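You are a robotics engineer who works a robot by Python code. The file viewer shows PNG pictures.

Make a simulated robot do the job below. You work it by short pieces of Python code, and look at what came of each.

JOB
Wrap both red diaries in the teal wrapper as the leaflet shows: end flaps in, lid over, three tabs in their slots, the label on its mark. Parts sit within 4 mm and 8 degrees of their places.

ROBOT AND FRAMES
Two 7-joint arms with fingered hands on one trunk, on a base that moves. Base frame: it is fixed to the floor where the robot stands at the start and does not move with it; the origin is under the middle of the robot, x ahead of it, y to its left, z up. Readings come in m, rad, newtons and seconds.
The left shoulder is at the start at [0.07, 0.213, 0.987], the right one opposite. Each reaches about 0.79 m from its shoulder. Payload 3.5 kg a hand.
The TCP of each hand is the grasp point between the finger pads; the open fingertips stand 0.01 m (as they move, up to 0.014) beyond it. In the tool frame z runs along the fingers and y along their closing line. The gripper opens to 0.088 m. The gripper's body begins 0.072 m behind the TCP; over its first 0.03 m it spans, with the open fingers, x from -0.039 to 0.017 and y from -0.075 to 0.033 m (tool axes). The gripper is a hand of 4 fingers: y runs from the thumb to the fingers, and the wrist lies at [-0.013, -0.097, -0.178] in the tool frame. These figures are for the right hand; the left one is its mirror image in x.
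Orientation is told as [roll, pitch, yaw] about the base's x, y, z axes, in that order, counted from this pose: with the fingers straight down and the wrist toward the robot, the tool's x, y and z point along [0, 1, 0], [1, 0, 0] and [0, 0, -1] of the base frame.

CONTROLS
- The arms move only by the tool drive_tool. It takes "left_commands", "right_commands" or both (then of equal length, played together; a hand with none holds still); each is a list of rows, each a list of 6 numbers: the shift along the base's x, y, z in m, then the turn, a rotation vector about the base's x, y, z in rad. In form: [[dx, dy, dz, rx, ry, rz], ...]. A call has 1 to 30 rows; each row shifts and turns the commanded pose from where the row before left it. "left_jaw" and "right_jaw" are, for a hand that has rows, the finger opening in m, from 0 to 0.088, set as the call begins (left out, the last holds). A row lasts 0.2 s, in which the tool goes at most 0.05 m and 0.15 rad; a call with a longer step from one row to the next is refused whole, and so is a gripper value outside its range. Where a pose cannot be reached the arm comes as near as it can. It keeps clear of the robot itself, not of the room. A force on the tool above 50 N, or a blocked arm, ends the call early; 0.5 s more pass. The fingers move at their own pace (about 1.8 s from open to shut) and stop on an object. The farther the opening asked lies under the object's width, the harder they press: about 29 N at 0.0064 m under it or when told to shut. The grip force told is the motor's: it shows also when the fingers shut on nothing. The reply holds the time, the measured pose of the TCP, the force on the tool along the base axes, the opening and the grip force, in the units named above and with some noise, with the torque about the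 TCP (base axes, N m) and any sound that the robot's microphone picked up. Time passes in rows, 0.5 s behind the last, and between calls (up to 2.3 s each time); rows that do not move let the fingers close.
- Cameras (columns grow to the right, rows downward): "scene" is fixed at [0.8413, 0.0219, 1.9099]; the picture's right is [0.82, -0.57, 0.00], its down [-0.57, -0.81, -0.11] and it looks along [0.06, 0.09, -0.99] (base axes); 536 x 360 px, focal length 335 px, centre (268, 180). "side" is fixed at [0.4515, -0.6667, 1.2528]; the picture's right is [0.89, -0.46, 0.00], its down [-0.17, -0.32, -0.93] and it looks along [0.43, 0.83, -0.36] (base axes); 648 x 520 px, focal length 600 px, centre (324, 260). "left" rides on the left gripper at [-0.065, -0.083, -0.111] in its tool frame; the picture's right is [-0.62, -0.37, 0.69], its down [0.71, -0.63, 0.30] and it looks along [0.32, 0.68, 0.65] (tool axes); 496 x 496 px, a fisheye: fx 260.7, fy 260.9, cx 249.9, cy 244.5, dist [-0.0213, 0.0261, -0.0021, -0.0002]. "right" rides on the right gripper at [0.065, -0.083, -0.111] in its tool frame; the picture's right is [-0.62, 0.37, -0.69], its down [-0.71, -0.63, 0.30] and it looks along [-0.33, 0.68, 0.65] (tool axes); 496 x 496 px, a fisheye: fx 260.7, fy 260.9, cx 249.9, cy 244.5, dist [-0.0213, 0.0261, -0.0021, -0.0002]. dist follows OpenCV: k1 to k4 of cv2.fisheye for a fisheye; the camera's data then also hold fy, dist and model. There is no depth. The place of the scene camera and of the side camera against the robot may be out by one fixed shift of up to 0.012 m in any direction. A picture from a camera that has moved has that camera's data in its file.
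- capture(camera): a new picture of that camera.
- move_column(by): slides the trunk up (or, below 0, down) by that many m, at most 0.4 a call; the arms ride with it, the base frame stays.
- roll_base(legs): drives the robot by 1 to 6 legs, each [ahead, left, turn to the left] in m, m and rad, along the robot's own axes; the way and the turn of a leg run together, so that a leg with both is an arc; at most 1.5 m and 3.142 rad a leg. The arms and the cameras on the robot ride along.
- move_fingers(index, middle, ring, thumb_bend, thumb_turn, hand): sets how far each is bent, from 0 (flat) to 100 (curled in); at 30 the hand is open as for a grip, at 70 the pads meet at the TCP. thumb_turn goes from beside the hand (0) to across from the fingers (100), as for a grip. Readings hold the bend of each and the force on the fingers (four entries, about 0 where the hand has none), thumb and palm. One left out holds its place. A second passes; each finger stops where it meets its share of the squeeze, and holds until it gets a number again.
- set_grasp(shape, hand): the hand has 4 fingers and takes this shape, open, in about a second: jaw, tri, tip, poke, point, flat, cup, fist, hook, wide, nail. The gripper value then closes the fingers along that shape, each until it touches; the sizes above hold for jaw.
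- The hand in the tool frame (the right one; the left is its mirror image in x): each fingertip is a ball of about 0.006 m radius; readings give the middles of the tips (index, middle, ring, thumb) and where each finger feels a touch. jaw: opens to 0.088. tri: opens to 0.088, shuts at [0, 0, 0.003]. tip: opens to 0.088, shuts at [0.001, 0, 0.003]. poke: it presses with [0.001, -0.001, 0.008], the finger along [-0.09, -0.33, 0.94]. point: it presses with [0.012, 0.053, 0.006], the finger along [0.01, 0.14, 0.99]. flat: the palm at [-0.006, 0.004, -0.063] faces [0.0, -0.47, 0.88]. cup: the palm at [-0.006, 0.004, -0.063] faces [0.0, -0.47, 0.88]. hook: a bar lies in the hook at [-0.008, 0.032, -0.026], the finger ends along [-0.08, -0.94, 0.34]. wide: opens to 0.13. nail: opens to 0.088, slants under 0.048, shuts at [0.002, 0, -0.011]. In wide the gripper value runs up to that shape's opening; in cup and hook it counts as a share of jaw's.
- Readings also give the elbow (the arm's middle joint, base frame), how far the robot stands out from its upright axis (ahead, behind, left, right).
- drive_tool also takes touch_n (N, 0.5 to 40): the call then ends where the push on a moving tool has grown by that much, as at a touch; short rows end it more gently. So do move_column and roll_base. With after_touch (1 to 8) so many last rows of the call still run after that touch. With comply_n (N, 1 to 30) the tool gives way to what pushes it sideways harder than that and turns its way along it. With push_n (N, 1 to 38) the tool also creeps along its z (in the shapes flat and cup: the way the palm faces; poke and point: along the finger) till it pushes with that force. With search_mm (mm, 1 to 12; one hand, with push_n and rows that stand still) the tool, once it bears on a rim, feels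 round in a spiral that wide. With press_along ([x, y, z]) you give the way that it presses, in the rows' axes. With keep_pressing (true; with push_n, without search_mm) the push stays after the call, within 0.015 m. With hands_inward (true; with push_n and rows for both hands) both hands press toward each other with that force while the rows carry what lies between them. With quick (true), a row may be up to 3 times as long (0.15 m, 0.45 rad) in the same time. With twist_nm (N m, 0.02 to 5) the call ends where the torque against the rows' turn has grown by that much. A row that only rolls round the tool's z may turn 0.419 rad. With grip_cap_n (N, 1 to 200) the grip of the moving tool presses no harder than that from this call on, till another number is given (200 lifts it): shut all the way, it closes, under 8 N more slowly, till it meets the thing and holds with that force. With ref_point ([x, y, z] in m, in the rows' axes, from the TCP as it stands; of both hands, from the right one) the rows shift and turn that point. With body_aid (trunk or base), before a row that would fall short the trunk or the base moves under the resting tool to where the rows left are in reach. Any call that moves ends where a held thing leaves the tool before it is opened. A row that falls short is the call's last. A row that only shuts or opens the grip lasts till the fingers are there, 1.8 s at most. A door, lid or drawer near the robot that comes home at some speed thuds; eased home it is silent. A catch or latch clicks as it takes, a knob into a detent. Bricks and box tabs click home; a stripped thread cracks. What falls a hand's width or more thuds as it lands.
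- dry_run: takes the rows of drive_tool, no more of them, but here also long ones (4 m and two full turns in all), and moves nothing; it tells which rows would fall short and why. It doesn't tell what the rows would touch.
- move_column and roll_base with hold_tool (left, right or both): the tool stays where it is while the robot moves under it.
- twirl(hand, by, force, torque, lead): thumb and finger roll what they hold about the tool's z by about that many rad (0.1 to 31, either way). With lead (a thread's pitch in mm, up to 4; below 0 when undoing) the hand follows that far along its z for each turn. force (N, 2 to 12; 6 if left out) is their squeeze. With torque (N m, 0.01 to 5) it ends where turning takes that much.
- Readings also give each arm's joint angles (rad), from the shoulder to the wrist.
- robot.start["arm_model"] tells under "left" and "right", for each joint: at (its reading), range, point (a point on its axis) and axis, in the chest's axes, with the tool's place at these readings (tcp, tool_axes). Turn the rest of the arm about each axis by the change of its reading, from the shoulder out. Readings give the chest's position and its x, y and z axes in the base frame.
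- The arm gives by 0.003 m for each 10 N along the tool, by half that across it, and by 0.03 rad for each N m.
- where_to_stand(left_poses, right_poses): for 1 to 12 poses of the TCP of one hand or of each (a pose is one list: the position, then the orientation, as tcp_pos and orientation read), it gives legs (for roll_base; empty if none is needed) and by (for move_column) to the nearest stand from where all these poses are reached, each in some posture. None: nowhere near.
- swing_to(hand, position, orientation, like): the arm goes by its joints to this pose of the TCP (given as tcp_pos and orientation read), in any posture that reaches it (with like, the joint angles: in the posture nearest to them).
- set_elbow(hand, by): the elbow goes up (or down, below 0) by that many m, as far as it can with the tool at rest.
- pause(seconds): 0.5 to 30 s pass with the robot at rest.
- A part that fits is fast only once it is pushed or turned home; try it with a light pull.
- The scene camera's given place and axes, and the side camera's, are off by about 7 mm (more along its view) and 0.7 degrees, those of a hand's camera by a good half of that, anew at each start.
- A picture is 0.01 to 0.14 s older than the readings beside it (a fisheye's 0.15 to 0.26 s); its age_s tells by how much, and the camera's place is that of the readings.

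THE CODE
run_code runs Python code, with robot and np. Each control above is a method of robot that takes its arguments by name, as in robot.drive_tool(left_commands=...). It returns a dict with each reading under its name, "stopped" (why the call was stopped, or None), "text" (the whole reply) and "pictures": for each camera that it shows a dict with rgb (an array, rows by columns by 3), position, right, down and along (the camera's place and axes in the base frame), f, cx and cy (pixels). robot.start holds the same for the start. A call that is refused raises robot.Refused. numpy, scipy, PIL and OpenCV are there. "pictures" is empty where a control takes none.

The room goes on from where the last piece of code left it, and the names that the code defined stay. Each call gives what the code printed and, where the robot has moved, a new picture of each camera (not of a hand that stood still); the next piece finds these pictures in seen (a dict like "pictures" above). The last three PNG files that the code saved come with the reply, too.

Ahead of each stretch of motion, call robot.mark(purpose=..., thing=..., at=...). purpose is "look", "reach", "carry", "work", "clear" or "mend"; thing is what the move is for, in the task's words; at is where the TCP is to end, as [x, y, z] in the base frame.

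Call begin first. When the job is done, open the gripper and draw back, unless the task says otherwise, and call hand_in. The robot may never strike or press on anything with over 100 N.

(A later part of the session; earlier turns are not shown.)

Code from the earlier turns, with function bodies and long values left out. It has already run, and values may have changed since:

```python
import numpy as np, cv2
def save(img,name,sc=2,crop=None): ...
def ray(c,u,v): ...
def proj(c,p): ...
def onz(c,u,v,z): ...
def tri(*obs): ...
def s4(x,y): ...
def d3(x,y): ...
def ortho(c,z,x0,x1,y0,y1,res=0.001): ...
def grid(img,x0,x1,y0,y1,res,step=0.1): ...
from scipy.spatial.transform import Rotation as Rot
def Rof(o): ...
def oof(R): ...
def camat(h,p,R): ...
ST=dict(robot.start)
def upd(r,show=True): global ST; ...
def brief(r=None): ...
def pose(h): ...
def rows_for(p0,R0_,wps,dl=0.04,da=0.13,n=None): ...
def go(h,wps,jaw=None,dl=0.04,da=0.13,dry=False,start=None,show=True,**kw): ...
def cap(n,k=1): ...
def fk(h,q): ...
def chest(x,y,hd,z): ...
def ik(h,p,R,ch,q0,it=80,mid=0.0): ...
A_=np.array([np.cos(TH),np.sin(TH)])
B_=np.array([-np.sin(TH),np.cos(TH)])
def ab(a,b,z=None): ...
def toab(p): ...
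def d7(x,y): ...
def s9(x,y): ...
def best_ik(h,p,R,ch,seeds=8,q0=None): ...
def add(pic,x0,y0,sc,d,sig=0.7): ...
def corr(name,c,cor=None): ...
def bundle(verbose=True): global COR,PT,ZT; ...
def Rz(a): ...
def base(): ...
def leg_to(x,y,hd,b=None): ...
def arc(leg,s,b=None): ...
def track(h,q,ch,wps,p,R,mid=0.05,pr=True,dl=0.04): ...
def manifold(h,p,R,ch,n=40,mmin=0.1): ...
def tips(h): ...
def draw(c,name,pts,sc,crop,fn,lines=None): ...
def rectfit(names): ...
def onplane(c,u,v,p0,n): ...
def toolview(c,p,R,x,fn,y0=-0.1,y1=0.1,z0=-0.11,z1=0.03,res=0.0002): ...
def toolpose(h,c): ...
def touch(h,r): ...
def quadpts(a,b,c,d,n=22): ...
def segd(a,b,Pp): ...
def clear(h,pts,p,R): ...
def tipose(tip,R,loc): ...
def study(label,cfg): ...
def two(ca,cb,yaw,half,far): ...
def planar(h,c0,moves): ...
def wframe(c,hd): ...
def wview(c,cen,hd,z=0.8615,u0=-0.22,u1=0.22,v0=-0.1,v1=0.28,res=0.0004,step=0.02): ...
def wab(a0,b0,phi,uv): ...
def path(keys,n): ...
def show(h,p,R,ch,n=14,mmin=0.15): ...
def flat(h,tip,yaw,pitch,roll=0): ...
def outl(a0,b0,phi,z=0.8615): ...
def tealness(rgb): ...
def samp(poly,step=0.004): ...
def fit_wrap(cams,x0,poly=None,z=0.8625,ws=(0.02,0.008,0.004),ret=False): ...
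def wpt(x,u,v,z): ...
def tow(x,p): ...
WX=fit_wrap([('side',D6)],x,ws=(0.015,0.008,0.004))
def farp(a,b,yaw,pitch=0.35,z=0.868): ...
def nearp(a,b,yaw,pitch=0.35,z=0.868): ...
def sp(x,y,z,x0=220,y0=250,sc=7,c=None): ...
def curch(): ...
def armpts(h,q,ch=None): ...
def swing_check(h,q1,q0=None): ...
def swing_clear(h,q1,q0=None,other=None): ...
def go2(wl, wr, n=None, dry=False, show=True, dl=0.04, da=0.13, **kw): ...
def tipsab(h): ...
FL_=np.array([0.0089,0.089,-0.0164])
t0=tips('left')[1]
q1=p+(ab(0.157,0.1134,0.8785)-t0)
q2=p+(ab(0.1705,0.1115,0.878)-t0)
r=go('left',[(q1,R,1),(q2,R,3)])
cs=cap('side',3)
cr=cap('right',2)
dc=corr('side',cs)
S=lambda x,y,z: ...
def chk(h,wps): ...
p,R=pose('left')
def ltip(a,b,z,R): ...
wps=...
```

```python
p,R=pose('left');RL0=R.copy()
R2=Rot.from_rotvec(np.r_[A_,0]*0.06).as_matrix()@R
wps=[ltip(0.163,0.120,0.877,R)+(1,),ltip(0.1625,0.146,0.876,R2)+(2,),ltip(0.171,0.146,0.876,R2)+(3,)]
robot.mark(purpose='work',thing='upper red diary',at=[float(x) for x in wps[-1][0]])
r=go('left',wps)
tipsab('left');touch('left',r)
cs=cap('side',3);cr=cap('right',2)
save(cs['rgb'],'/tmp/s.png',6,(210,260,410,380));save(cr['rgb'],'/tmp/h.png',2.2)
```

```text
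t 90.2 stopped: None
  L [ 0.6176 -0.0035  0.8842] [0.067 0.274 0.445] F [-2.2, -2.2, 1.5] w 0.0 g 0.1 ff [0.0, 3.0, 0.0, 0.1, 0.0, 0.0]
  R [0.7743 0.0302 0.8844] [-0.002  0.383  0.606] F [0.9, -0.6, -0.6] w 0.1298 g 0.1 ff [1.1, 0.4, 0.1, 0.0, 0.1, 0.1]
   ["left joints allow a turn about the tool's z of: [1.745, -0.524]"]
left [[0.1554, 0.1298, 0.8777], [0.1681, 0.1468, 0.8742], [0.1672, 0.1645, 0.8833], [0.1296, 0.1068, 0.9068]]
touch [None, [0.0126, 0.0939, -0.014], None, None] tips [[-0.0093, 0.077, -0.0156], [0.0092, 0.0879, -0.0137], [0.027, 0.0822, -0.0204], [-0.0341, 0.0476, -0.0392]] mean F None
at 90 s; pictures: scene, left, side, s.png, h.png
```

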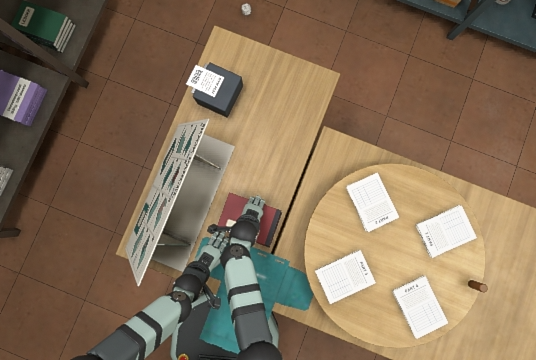

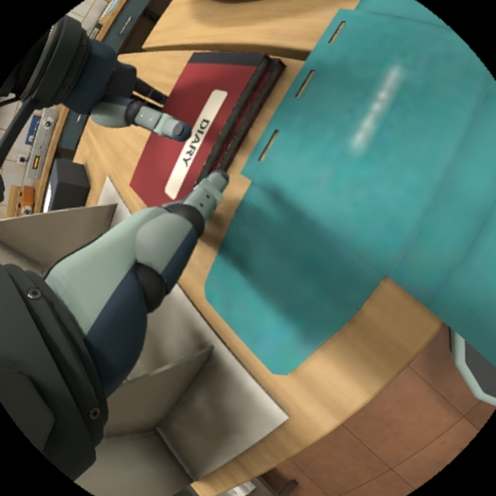

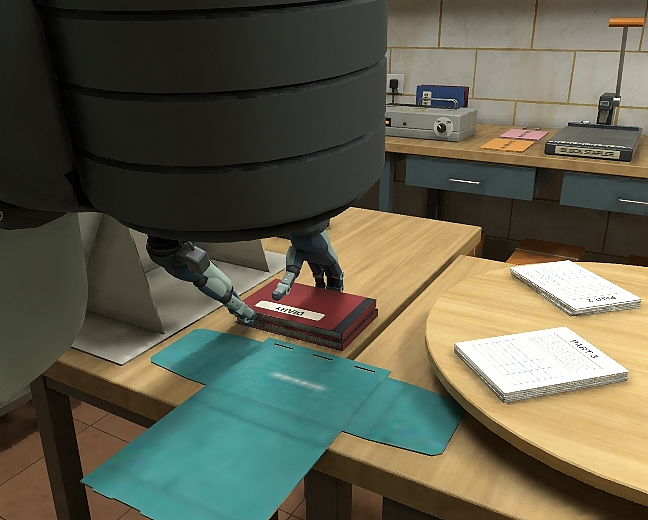

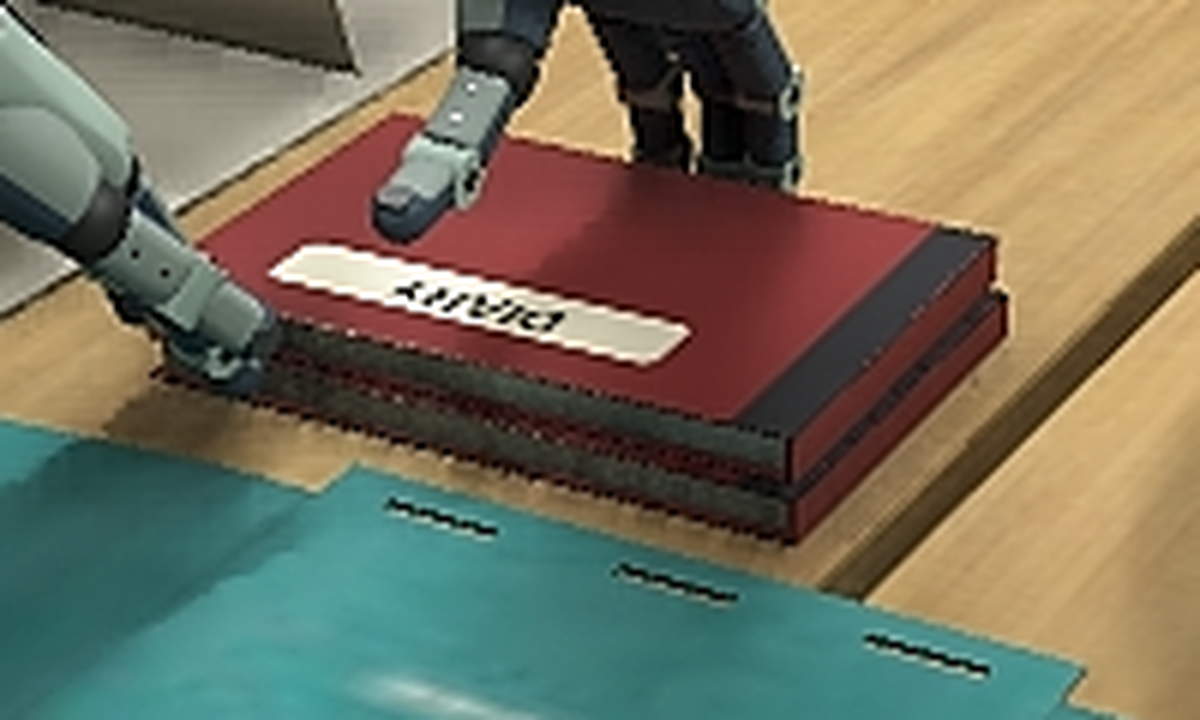

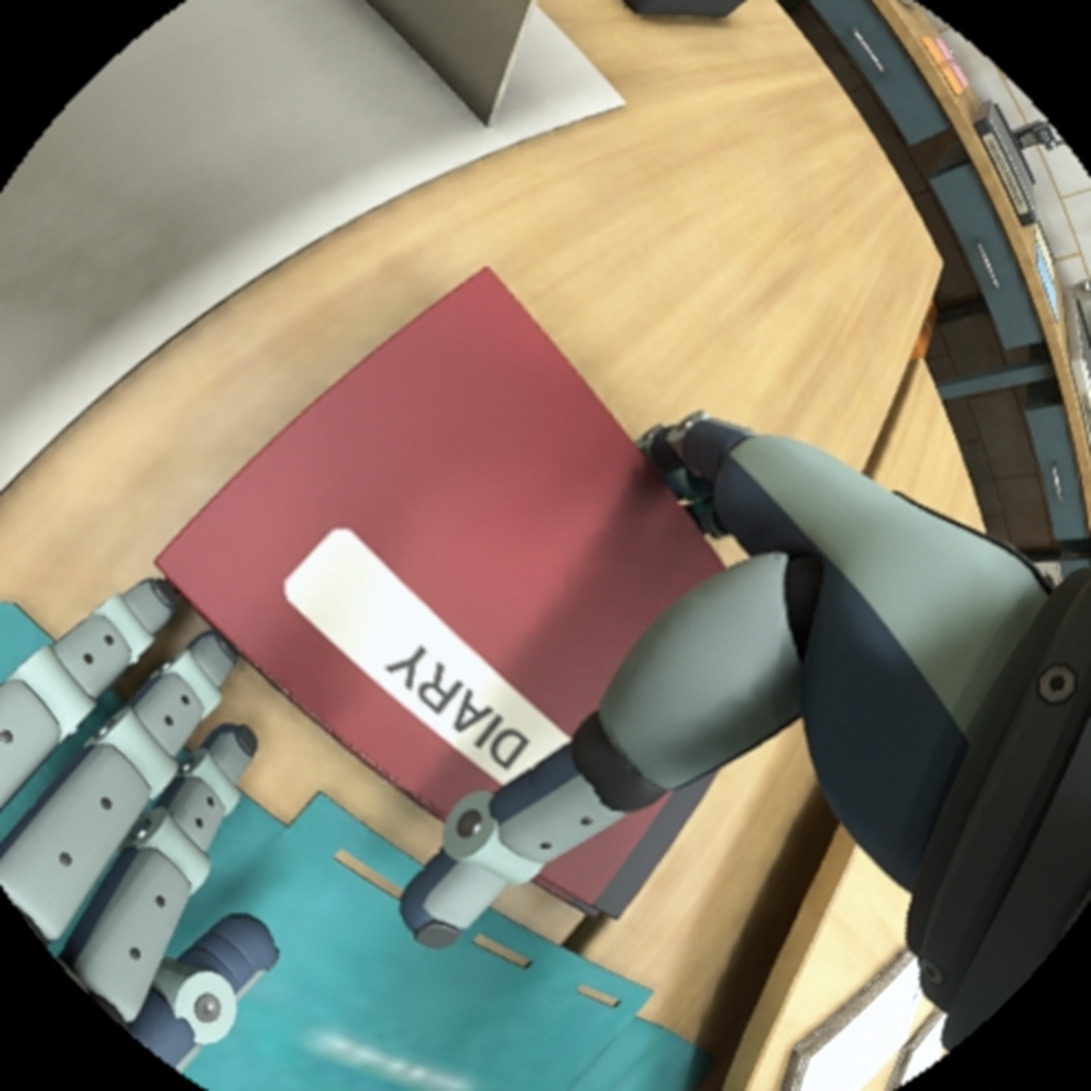

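```python
print(ST['text'])
p,R=pose('right')
for t in ST['right_touch']:
    if t: w=p+R@np.array(t);print(toab(w).round(4),w[2].round(4))
tipsab('right')
dc=corr('side',cs)
for n,(x,y,z) in dict(uNR=(790,437,.8858),uFR=(997,240,.8858),uFL=(398,113,.8858),lNR=(797,492,.8734),lFR=(1008,295,.8734),bNR=(795,544,.861),bNL=(150,375,.861),bFR=(1006,342,.861)).items(): print(n,S(x,y,z).round(4))
save(cs['rgb'],'/tmp/s.png',14,(295,255,385,355))
save(cap('left',3)['rgb'],'/tmp/l.png',6,(90,30,300,230))
```

```text
t: 90.2
left_tcp_pos: [0.6176, -0.0035, 0.8842]
left_orientation: [0.067, 0.274, 0.445]
left_contact_force: [-2.2, -2.2, 1.5]
left_wrist_torque: [0.06, -0.07, 0.09]
left_width: 0.0
left_gripper_force: 0.1
left_shape: flat
left_bend: [3.0, 1.0, 0.0, 32.0, 0.0]
left_finger forces: [0.0, 3.0, 0.0, 0.1, 0.0, 0.0]
left_fingertips: [[-0.0093, 0.077, -0.0156], [0.0092, 0.0879, -0.0137], [0.027, 0.0822, -0.0204], [-0.0341, 0.0476, -0.0392]]
left_touch: [-, [0.0126, 0.0939, -0.014], -, -]
left_joint angles: [2.002, -0.222, 0.443, 1.607, 0.332, -0.007, -0.19]
left_elbow: [0.423, -0.0393, 1.3365]
right_tcp_pos: [0.7743, 0.0302, 0.8844]
right_orientation: [-0.002, 0.383, 0.606]
right_contact_force: [0.9, -0.6, -0.6]
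right_wrist_torque: [-0.03, 0.05, 0.03]
right_width: 0.1298
right_gripper_force: 0.1
right_shape: wide
right_bend: [12.0, 15.0, 12.0, 0.0, 100.0]
right_finger forces: [1.1, 0.4, 0.1, 0.0, 0.1, 0.1]
right_fingertips: [[0.0047, 0.0719, -0.013], [-0.0087, 0.0723, -0.0117], [-0.0232, 0.071, -0.014], [-0.0013, -0.0707, -0.0127]]
right_touch: [[0.0057, 0.0612, -0.0243], [-0.009, 0.0663, -0.0132], -, -]
right_joint angles: [1.714, -0.169, 0.311, 0.845, 0.475, -0.562, 0.115]
right_elbow: [0.6569, -0.2109, 1.2496]
left joints allow a turn about the tool's z of: [1.745, -0.524]
trunk travel left (down, up): [-0.801, 0.039]
robot x, y, heading: [0.3068, -0.3855, 0.862]
stands out: [0.705, 0.265, 0.276, 0.274]
chest position: [0.3091, -0.3824, 1.2373]
chest axes: [[0.6503, 0.7597, -0.0037], [-0.7597, 0.6503, 0.0002], [0.0025, 0.0027, 1.0]]
[0.2945 0.1002] 0.8841
[0.2955 0.0855] 0.8719
right [[0.3002, 0.0993, 0.8696], [0.3005, 0.0859, 0.8682], [0.3005, 0.0714, 0.8709], [0.168, 0.09, 0.9226]]
uNR [0.1815 0.0008]
uFR [0.2931 0.0039]
uFL [0.2873 0.1709]
lNR [ 0.1809 -0.0014]
lFR [ 0.2906 -0.0006]
bNR [ 0.1804 -0.0013]
bNL [0.1758 0.1673]
bFR [ 0.2904 -0.0006]
at 90 s; pictures: s.png, l.png
```

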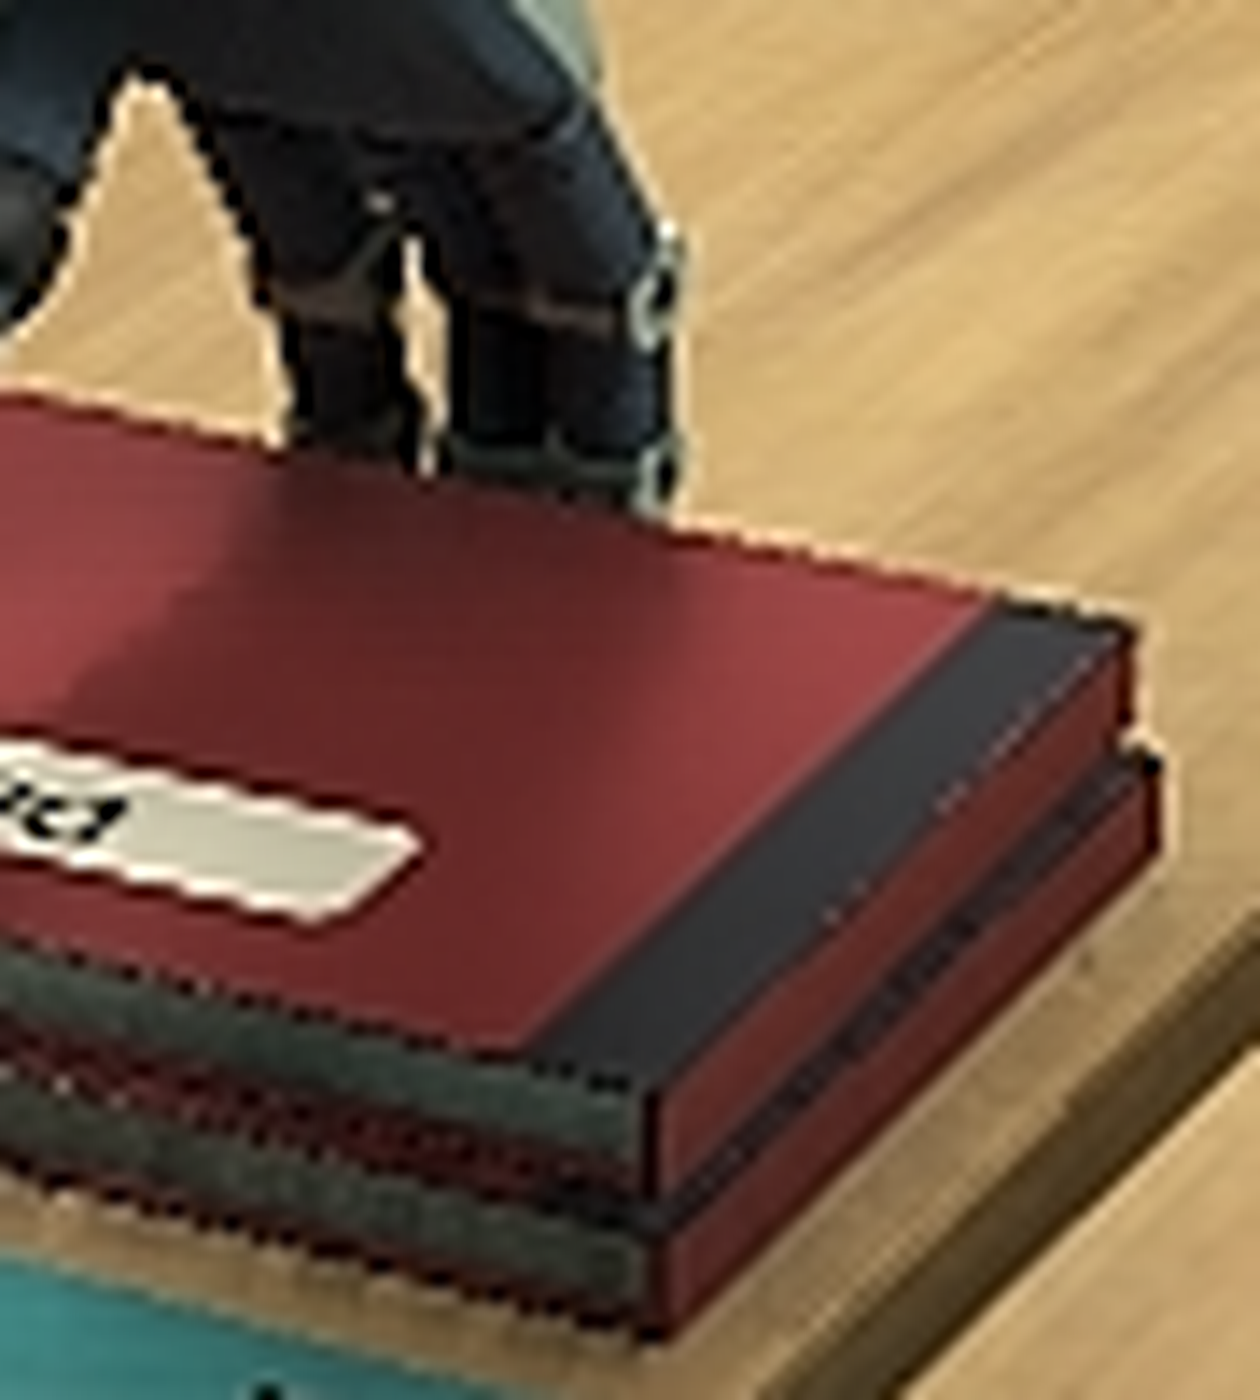

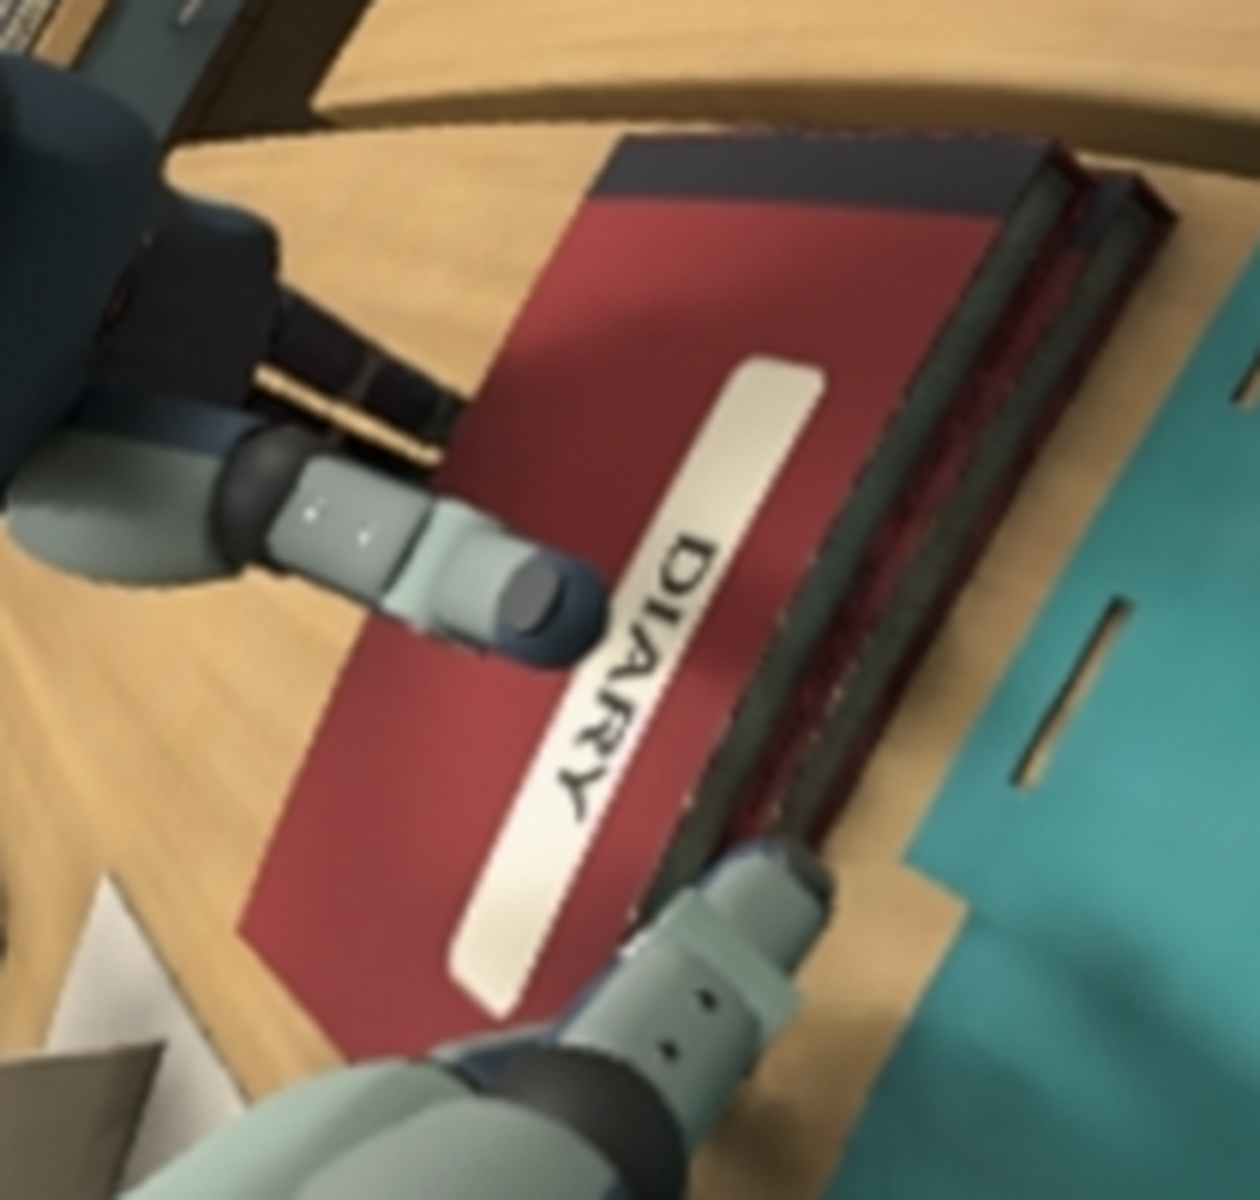

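```python
pr,Rr=pose('right');mid=np.array(ST['right_fingertips'][1]);tm=pr+Rr@mid
Rr2=Rot.from_rotvec(np.r_[B_,0]*0.09).as_matrix()@Rr
def rtip(w,R): return np.array(w)-R@mid,R
pl,Rl=pose('left')
wl=[ltip(0.162,0.140,0.875,Rl),ltip(0.164,0.081,0.869,RL0),ltip(0.1765,0.081,0.869,RL0)]
tm[2]=0.8682
wr=[None,rtip(tm,Rr2),rtip(tm-np.r_[A_,0]*0.004,Rr2)]
chk('right',wr[1:])
go2(wl,wr,n=[1,3,4],dry=True)
```

```text
now clr 0.110
 err 0.0000 [ 1.63 -0.19  0.25  0.62  0.46 -0.79  0.08] clr 0.105 elbow [-0.002 -0.041  1.226] wrist [0.226 0.08  1.093]
 err 0.0000 [ 1.65 -0.19  0.27  0.67  0.47 -0.76  0.08] clr 0.105 elbow [-0.001 -0.042  1.232] wrist [0.222 0.08  1.093]
8 every row is in reach
left fingertips at the last pose, as now bent (base frame): [[0.736, -0.029, 0.872], [0.737, -0.008, 0.867], [0.726, 0.007, 0.874], [0.726, -0.06, 0.902]]
right fingertips at the last pose, as now bent (base frame): [[0.826, 0.072, 0.87], [0.833, 0.06, 0.869], [0.842, 0.05, 0.871], [0.725, -0.005, 0.935]]
at 90 s; pictures: scene, side
```

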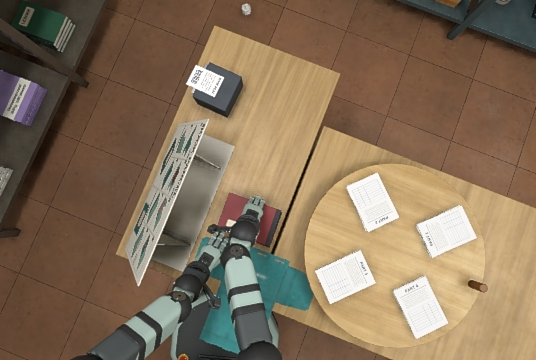

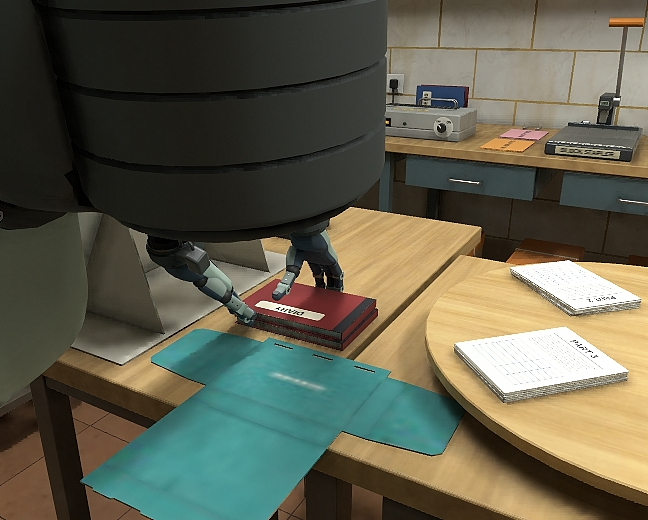

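```python
wl=[ltip(0.162,0.140,0.876,Rl),ltip(0.164,0.081,0.8715,RL0),ltip(0.1765,0.081,0.8715,RL0)]
robot.mark(purpose='reach',thing='both red diaries',at=[float(x) for x in wl[-1][0]])
r=go2(wl,wr,n=[1,3,4])
def st2(r):
    for h in ['left','right']:
        tipsab(h);p,R=pose(h)
        print('  touch',[None if not t else np.r_[toab(p+R@np.array(t)),(p+R@np.array(t))[2]].round(4).tolist() for t in (r.get(h+'_touch') or [])],'F ab',np.r_[np.array(r[h+'_contact_force'])[:2]@np.array([A_,B_]).T,r[h+'_contact_force'][2]].round(1),'bend',r[h+'_bend'])
st2(r)
cs=cap('side',3)
save(cs['rgb'],'/tmp/s.png',6,(210,260,410,380))
```

```text
t 92.3 stopped: None
  L [ 0.6597 -0.0547  0.8803] [0.001 0.275 0.428] F [-3.6, -1.7, 0.9] w 0.0 g 0.1 ff [0.1, 3.2, 1.7, 0.0, 0.0, 0.1]
  R [0.7737 0.03   0.8924] [0.005 0.469 0.606] F [2.7, 2.1, -1.5] w 0.1298 g 0.1 ff [1.9, 1.5, 0.8, 0.0, 0.0, 0.1]
   ["left joints allow a turn about the tool's z of: [1.396, -0.349]", "right joints allow a turn about the tool's z of: [0.175, -0.873]"]
left [[0.1658, 0.0631, 0.8775], [0.1729, 0.0796, 0.8703], [0.172, 0.0996, 0.8763], [0.137, 0.0424, 0.9051]]
  touch [None, [0.1789, 0.0824, 0.8665], [0.1781, 0.1016, 0.8737], None] F ab [-3.9  0.6  0.9] bend [0.0, 3.0, 2.0, 32.0, 0.0]
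right [[0.2988, 0.1003, 0.8721], [0.2994, 0.0855, 0.8695], [0.3006, 0.0719, 0.8721], [0.1709, 0.0902, 0.9357]]
  touch [[0.2934, 0.0988, 0.8723], [0.294, 0.0857, 0.8701], [0.2942, 0.0714, 0.8724], None] F ab [ 3.4  0.3 -1.5] bend [11.0, 14.0, 11.0, 0.0, 100.0]
at 92 s; pictures: scene, right, left, side, s.png
```

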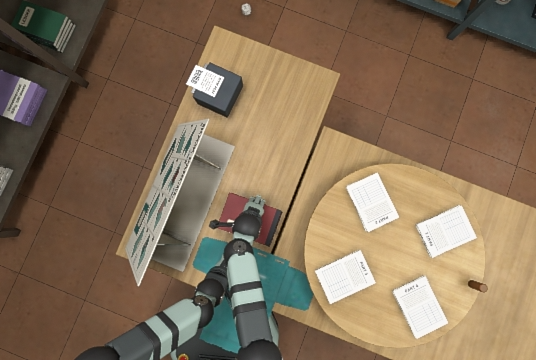

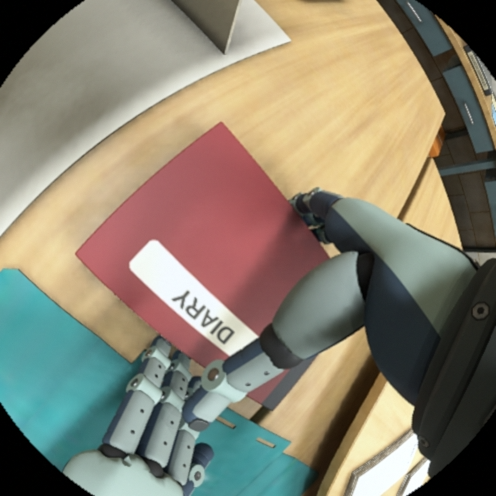

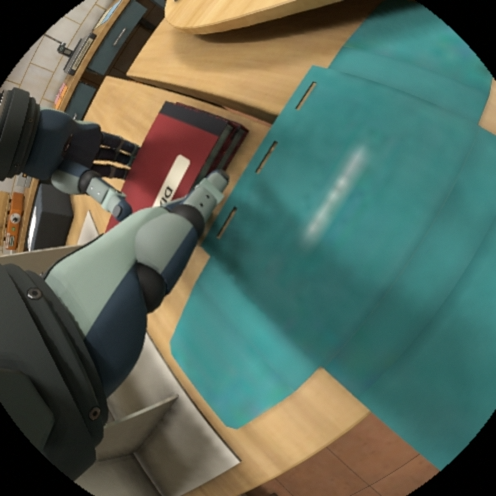

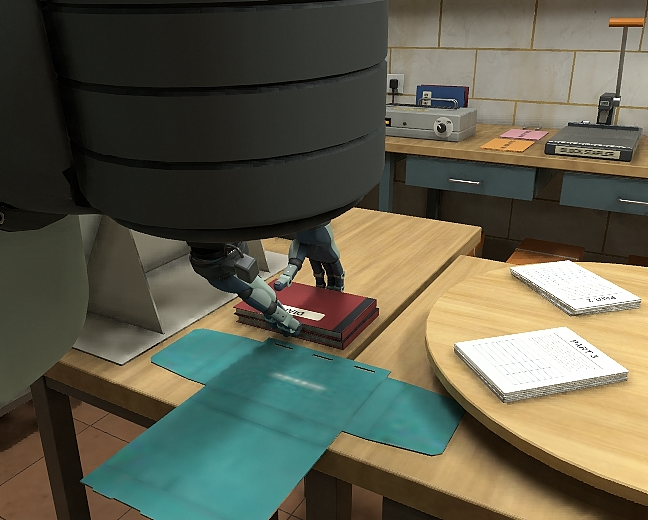

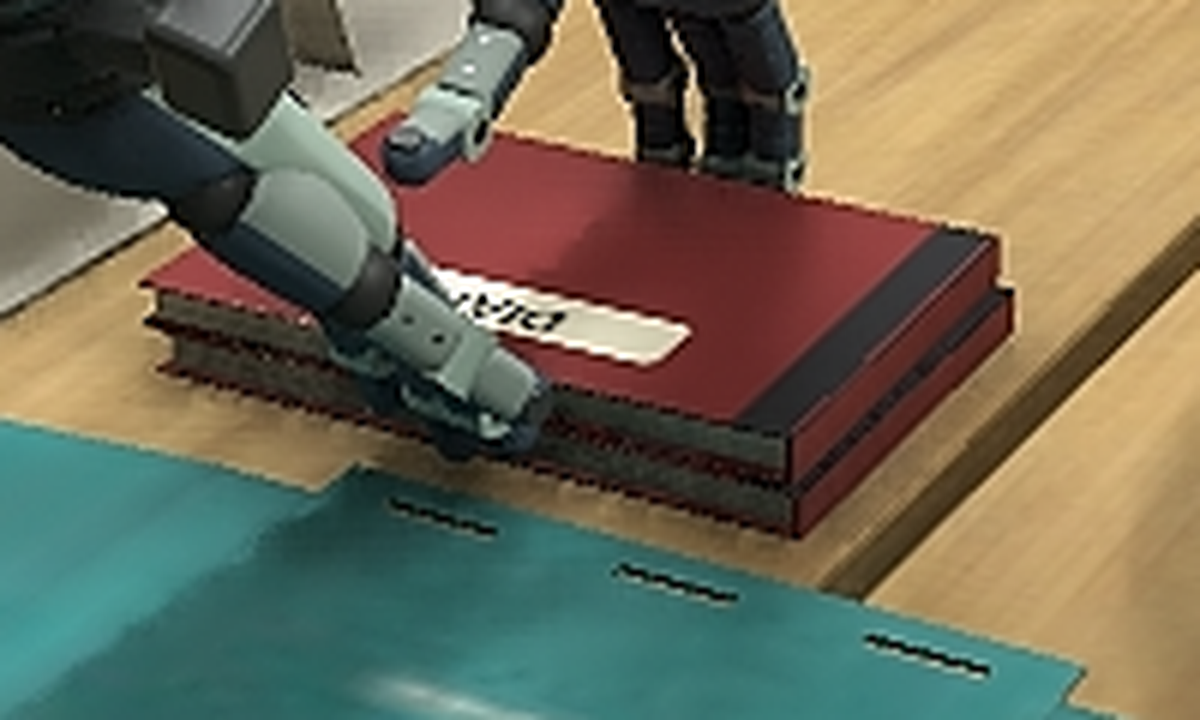

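```python
A3=np.r_[A_,0];B3=np.r_[B_,0];Z3=np.array([0,0,1.])
def rel(dl,dr,**kw):
    # lists of (da,db,dz,n)
    f=lambda d:[[float(x) for x in np.r_[(a*A3+b*B3+z*Z3)/n,0,0,0]] for a,b,z,n in d for _ in range(n)]
    a={}
    if dl: a['left_commands']=f(dl)
    if dr: a['right_commands']=f(dr)
    return upd(robot.drive_tool(**a,**kw))
robot.mark(purpose='carry',thing='both red diaries',at=[float(x) for x in pose('right')[0]+Z3*0.012])
r=rel([(0.003,0,0,2),(0,0,0.014,4)],[(-0.003,0,-0.0015,2),(0,0,0.012,4)])
st2(r)
cs=cap('side',3)
save(cs['rgb'],'/tmp/s.png',6,(210,260,410,380))
```

```text
t 94.0 stopped: None
  L [ 0.6592 -0.0549  0.8895] [0.    0.299 0.423] F [-9.3, -6.6, -2.8] w 0.0 g 0.2 ff [0.0, 8.0, 3.7, 0.1, 0.1, 0.0]
  R [0.7744 0.0281 0.9022] [0.005 0.46  0.605] F [9.5, 5.8, -0.3] w 0.1297 g 0.1 ff [5.5, 5.0, 1.4, 0.0, 0.0, 0.0]
   ["left joints allow a turn about the tool's z of: [1.222, -0.349]", "right joints allow a turn about the tool's z of: [0.175, -1.047]"]
left [[0.1655, 0.0626, 0.8836], [0.1728, 0.0797, 0.8776], [0.1726, 0.0987, 0.8835], [0.1369, 0.0422, 0.9129]]
  touch [None, [0.1801, 0.0826, 0.8737], [0.1794, 0.1013, 0.8816], None] F ab [-11.4  -0.4  -2.8] bend [0.0, 2.0, 0.0, 32.0, 0.0]
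right [[0.2968, 0.098, 0.8822], [0.2978, 0.0833, 0.8808], [0.2977, 0.0694, 0.8832], [0.1701, 0.0883, 0.945]]
  touch [[0.2937, 0.098, 0.8821], [0.2929, 0.0835, 0.8812], [0.2941, 0.0704, 0.8822], None] F ab [11.1 -0.4 -0.3] bend [12.0, 14.0, 12.0, 0.0, 100.0]
at 94 s; pictures: scene, right, left, side, s.png
```

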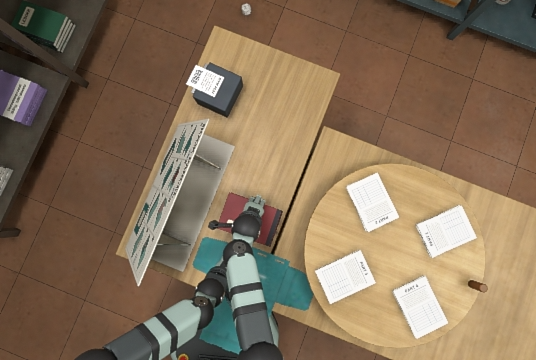

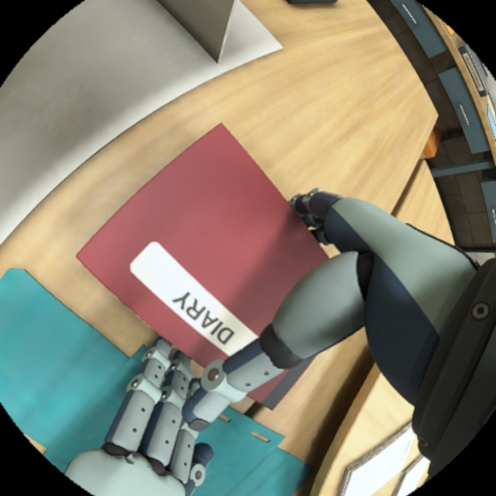

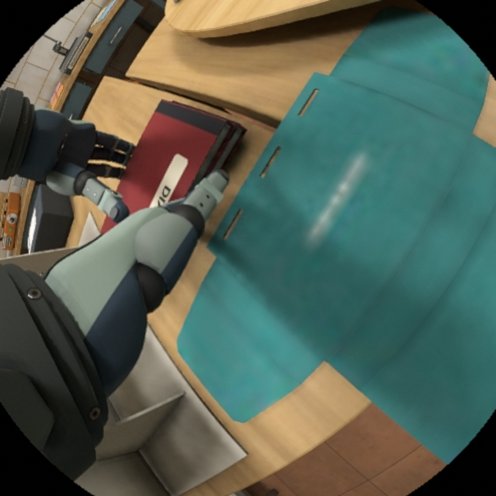

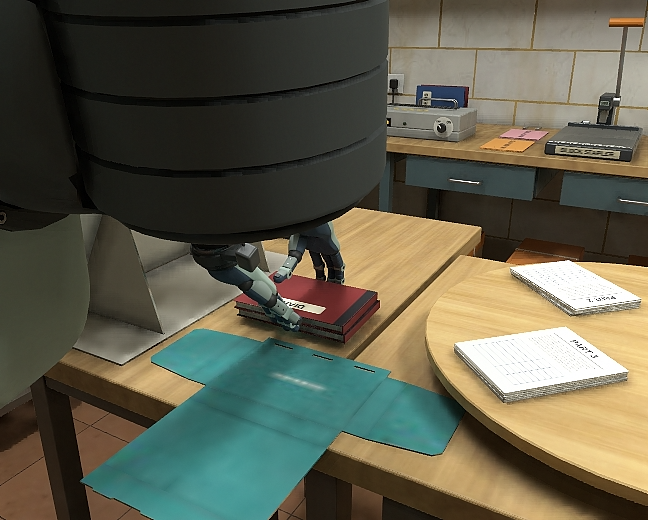

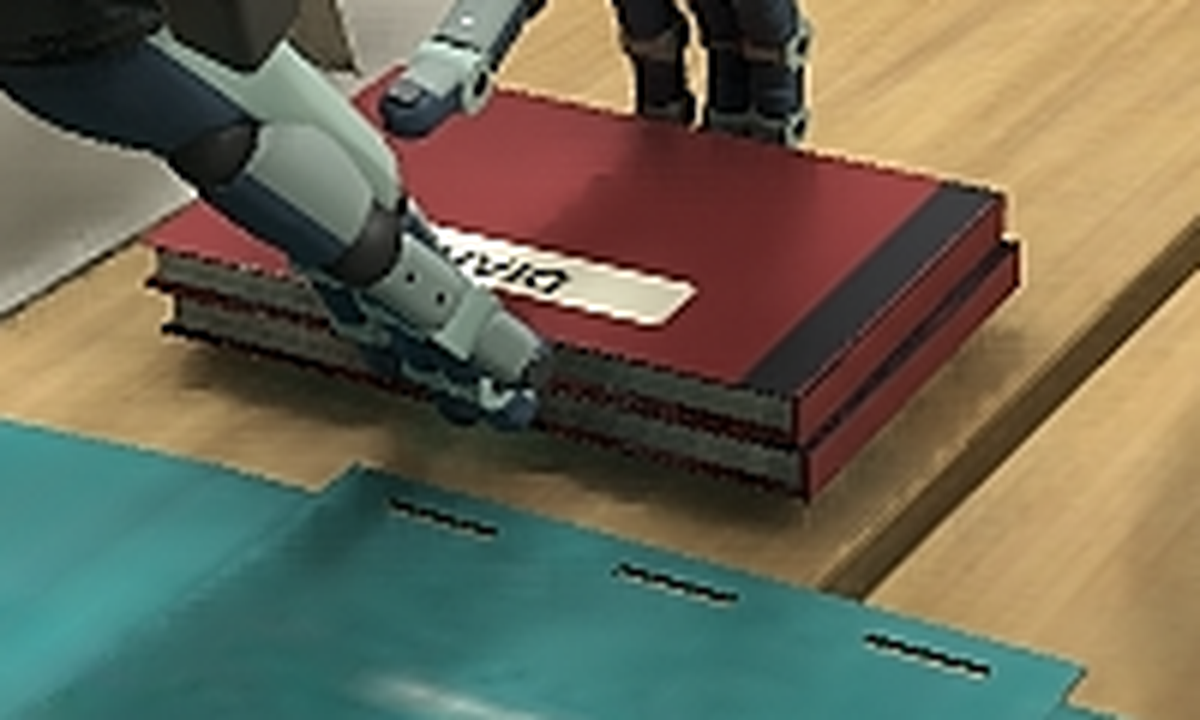

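```python
dc=corr('side',cs)
zn,zf=0.0082,0.0112
for n,(x,y,z) in dict(uNR=(797,400,.8858+zn),uFR=(1003,195,.8858+zf),uFL=(402,66,.8858+zf),uNL=(143,245,.8858+zn),lNR=(806,452,.8734+zn),lFR=(1019,243,.8734+zf),bNR=(806,502,.861+zn),bNL=(160,329,.861+zn),bFR=(1019,288,.861+zf)).items(): print(n,S(x,y,z).round(4))
print(fit_wrap([('side',cs)],WX,ws=(0.008,0.004)))
cl=cap('left',2)
print(fit_wrap([('left',cl)],WX,ws=(0.008,0.004)))
# slots and base corners as seen by the side camera
for n,(x,y) in dict(cL=(357,463),cR=(1086,668),s1a=(388,502),s1b=(497,534),s2a=(615,568),s2b=(738,601),s3a=(865,637),s3b=(990,674)).items(): print(n,S(x,y,0.8625).round(4))
```

```text
uNR [0.1832 0.0001]
uFR [0.2947 0.0035]
uFL [0.2919 0.1723]
uNL [0.1769 0.168 ]
lNR [ 0.1842 -0.0017]
lFR [ 0.2965 -0.0003]
bNR [ 0.1847 -0.0016]
bNL [0.1833 0.1696]
bFR [ 0.2977 -0.0003]
wrapper a,b [0.0897 0.0107] phi 89.3 n 270 grow -0.0000 rms 0.0007
[0.0897 0.0107 1.5585]
wrapper a,b [0.0871 0.0139] phi 89.2 n 126 grow -0.0018 rms 0.0003
[0.0871 0.0139 1.5561]
cL [0.1618 0.0992]
cR [ 0.163  -0.0765]
s1a [0.1505 0.0833]
s1b [0.1504 0.0552]
s2a [0.1505 0.0259]
s2b [ 0.1514 -0.0032]
s3a [ 0.1517 -0.0325]
s3b [ 0.1514 -0.0607]
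at 94 s; pictures: none, as the robot has not moved
```

```python
c0=ab(0.236,0.0852,0.875)
def ease(da,db,dy,ws): 
    ws=np.array(ws,float);ws/=ws.sum();return [(da*w,db*w,dy*w,1) for w in ws]
mv=ease(-0.146,-0.074,np.radians(-1.5),[1,2,3,3.5,3.5,3.5,3.5,3,2,1])
L_=planar('left',c0,mv);R_=planar('right',c0,mv)
for rows,dz in((L_,0.003),(R_,0.0)):
    rows[0][2]+=dz
    for i in(-2,-1): rows[i][2]-=0.002
print(robot.dry_run(left_commands=L_,right_commands=R_)['text'])
for h,rows in(('left',L_),('right',R_)):
    p,R=pose(h);s=np.sum(rows,0);chk(h,[(p+s[:3],Rz(s[5])@R)])
```

```text
every row is in reach
left fingertips at the last pose, as now bent (base frame): [[0.659, -0.167, 0.889], [0.658, -0.147, 0.882], [0.647, -0.132, 0.89], [0.645, -0.199, 0.917]]
right fingertips at the last pose, as now bent (base frame): [[0.743, -0.073, 0.877], [0.751, -0.084, 0.875], [0.759, -0.095, 0.877], [0.64, -0.147, 0.941]]
now clr 0.073
 err 0.0000 [ 1.99 -0.36  0.87  1.95  0.71  0.24  0.18] clr 0.157 elbow [-0.102  0.176  1.331] wrist [-0.097  0.035  1.087]
now clr 0.101
 err 0.0001 [ 2.05  0.09  0.48  1.8   0.53 -0.1   0.29] clr 0.167 elbow [ 0.006 -0.121  1.351] wrist [0.074 0.004 1.1  ]
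at 94 s; pictures: scene, side
```

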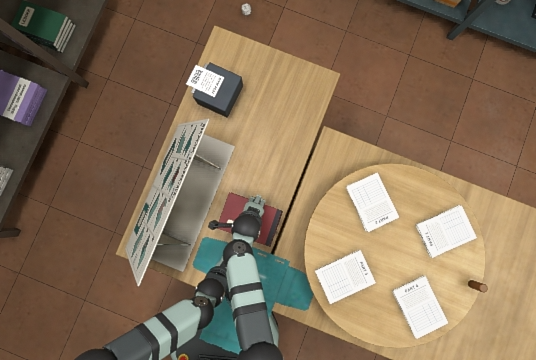

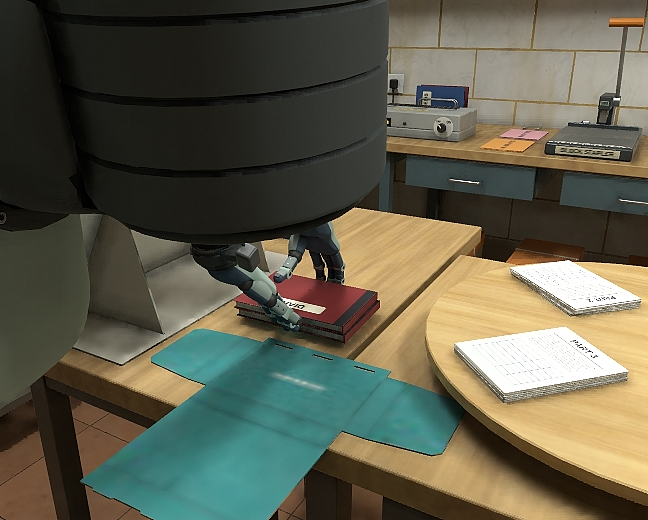

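```python
robot.mark(purpose='carry',thing='both red diaries',at=[float(x) for x in pose('right')[0]+np.sum(R_,0)[:3]])
r=upd(robot.drive_tool(left_commands=L_,right_commands=R_))
st2(r)
cs=cap('side',3);cl=cap('left',2);cr=cap('right',2)
save(cs['rgb'],'/tmp/s.png',6,(180,290,420,450))
save(cl['rgb'],'/tmp/l.png',2.4);save(cr['rgb'],'/tmp/r.png',2.4)
```

```text
t 96.8 stopped: None
  L [ 0.5755 -0.1931  0.8904] [-0.004  0.297  0.396] F [-10.9, -7.1, -1.4] w 0.0807 g 0.0 ff [0.1, 9.3, 3.2, 0.0, 0.0, 0.0]
  R [ 0.6947 -0.1123  0.8989] [0.007 0.457 0.58 ] F [9.9, 6.8, -1.4] w 0.1293 g 0.0 ff [6.7, 5.8, 0.2, 0.0, 0.0, 0.0]
   ["left joints allow a turn about the tool's z of: [1.222, -0.175]", "right joints allow a turn about the tool's z of: [1.222, -2.793]"]
left [[0.0207, -0.0093, 0.8868], [0.0284, 0.0083, 0.8782], [0.0289, 0.0262, 0.8871], [-0.0101, -0.0285, 0.9141]]
  touch [None, [0.0352, 0.0109, 0.8766], [0.0341, 0.0293, 0.8849], None] F ab [-13.    0.1  -1.4] bend [0.0, 1.0, 0.0, 32.0, 0.0]
right [[0.1526, 0.0227, 0.8785], [0.1523, 0.007, 0.8776], [0.1541, -0.006, 0.8803], [0.0262, 0.0161, 0.9415]]
  touch [[0.1497, 0.0217, 0.8804], [0.1492, 0.008, 0.8775], None, None] F ab [12.   0.2 -1.4] bend [12.0, 15.0, 12.0, 0.0, 100.0]
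at 97 s; pictures: scene, right, left, side, s.png, l.png, r.png
```

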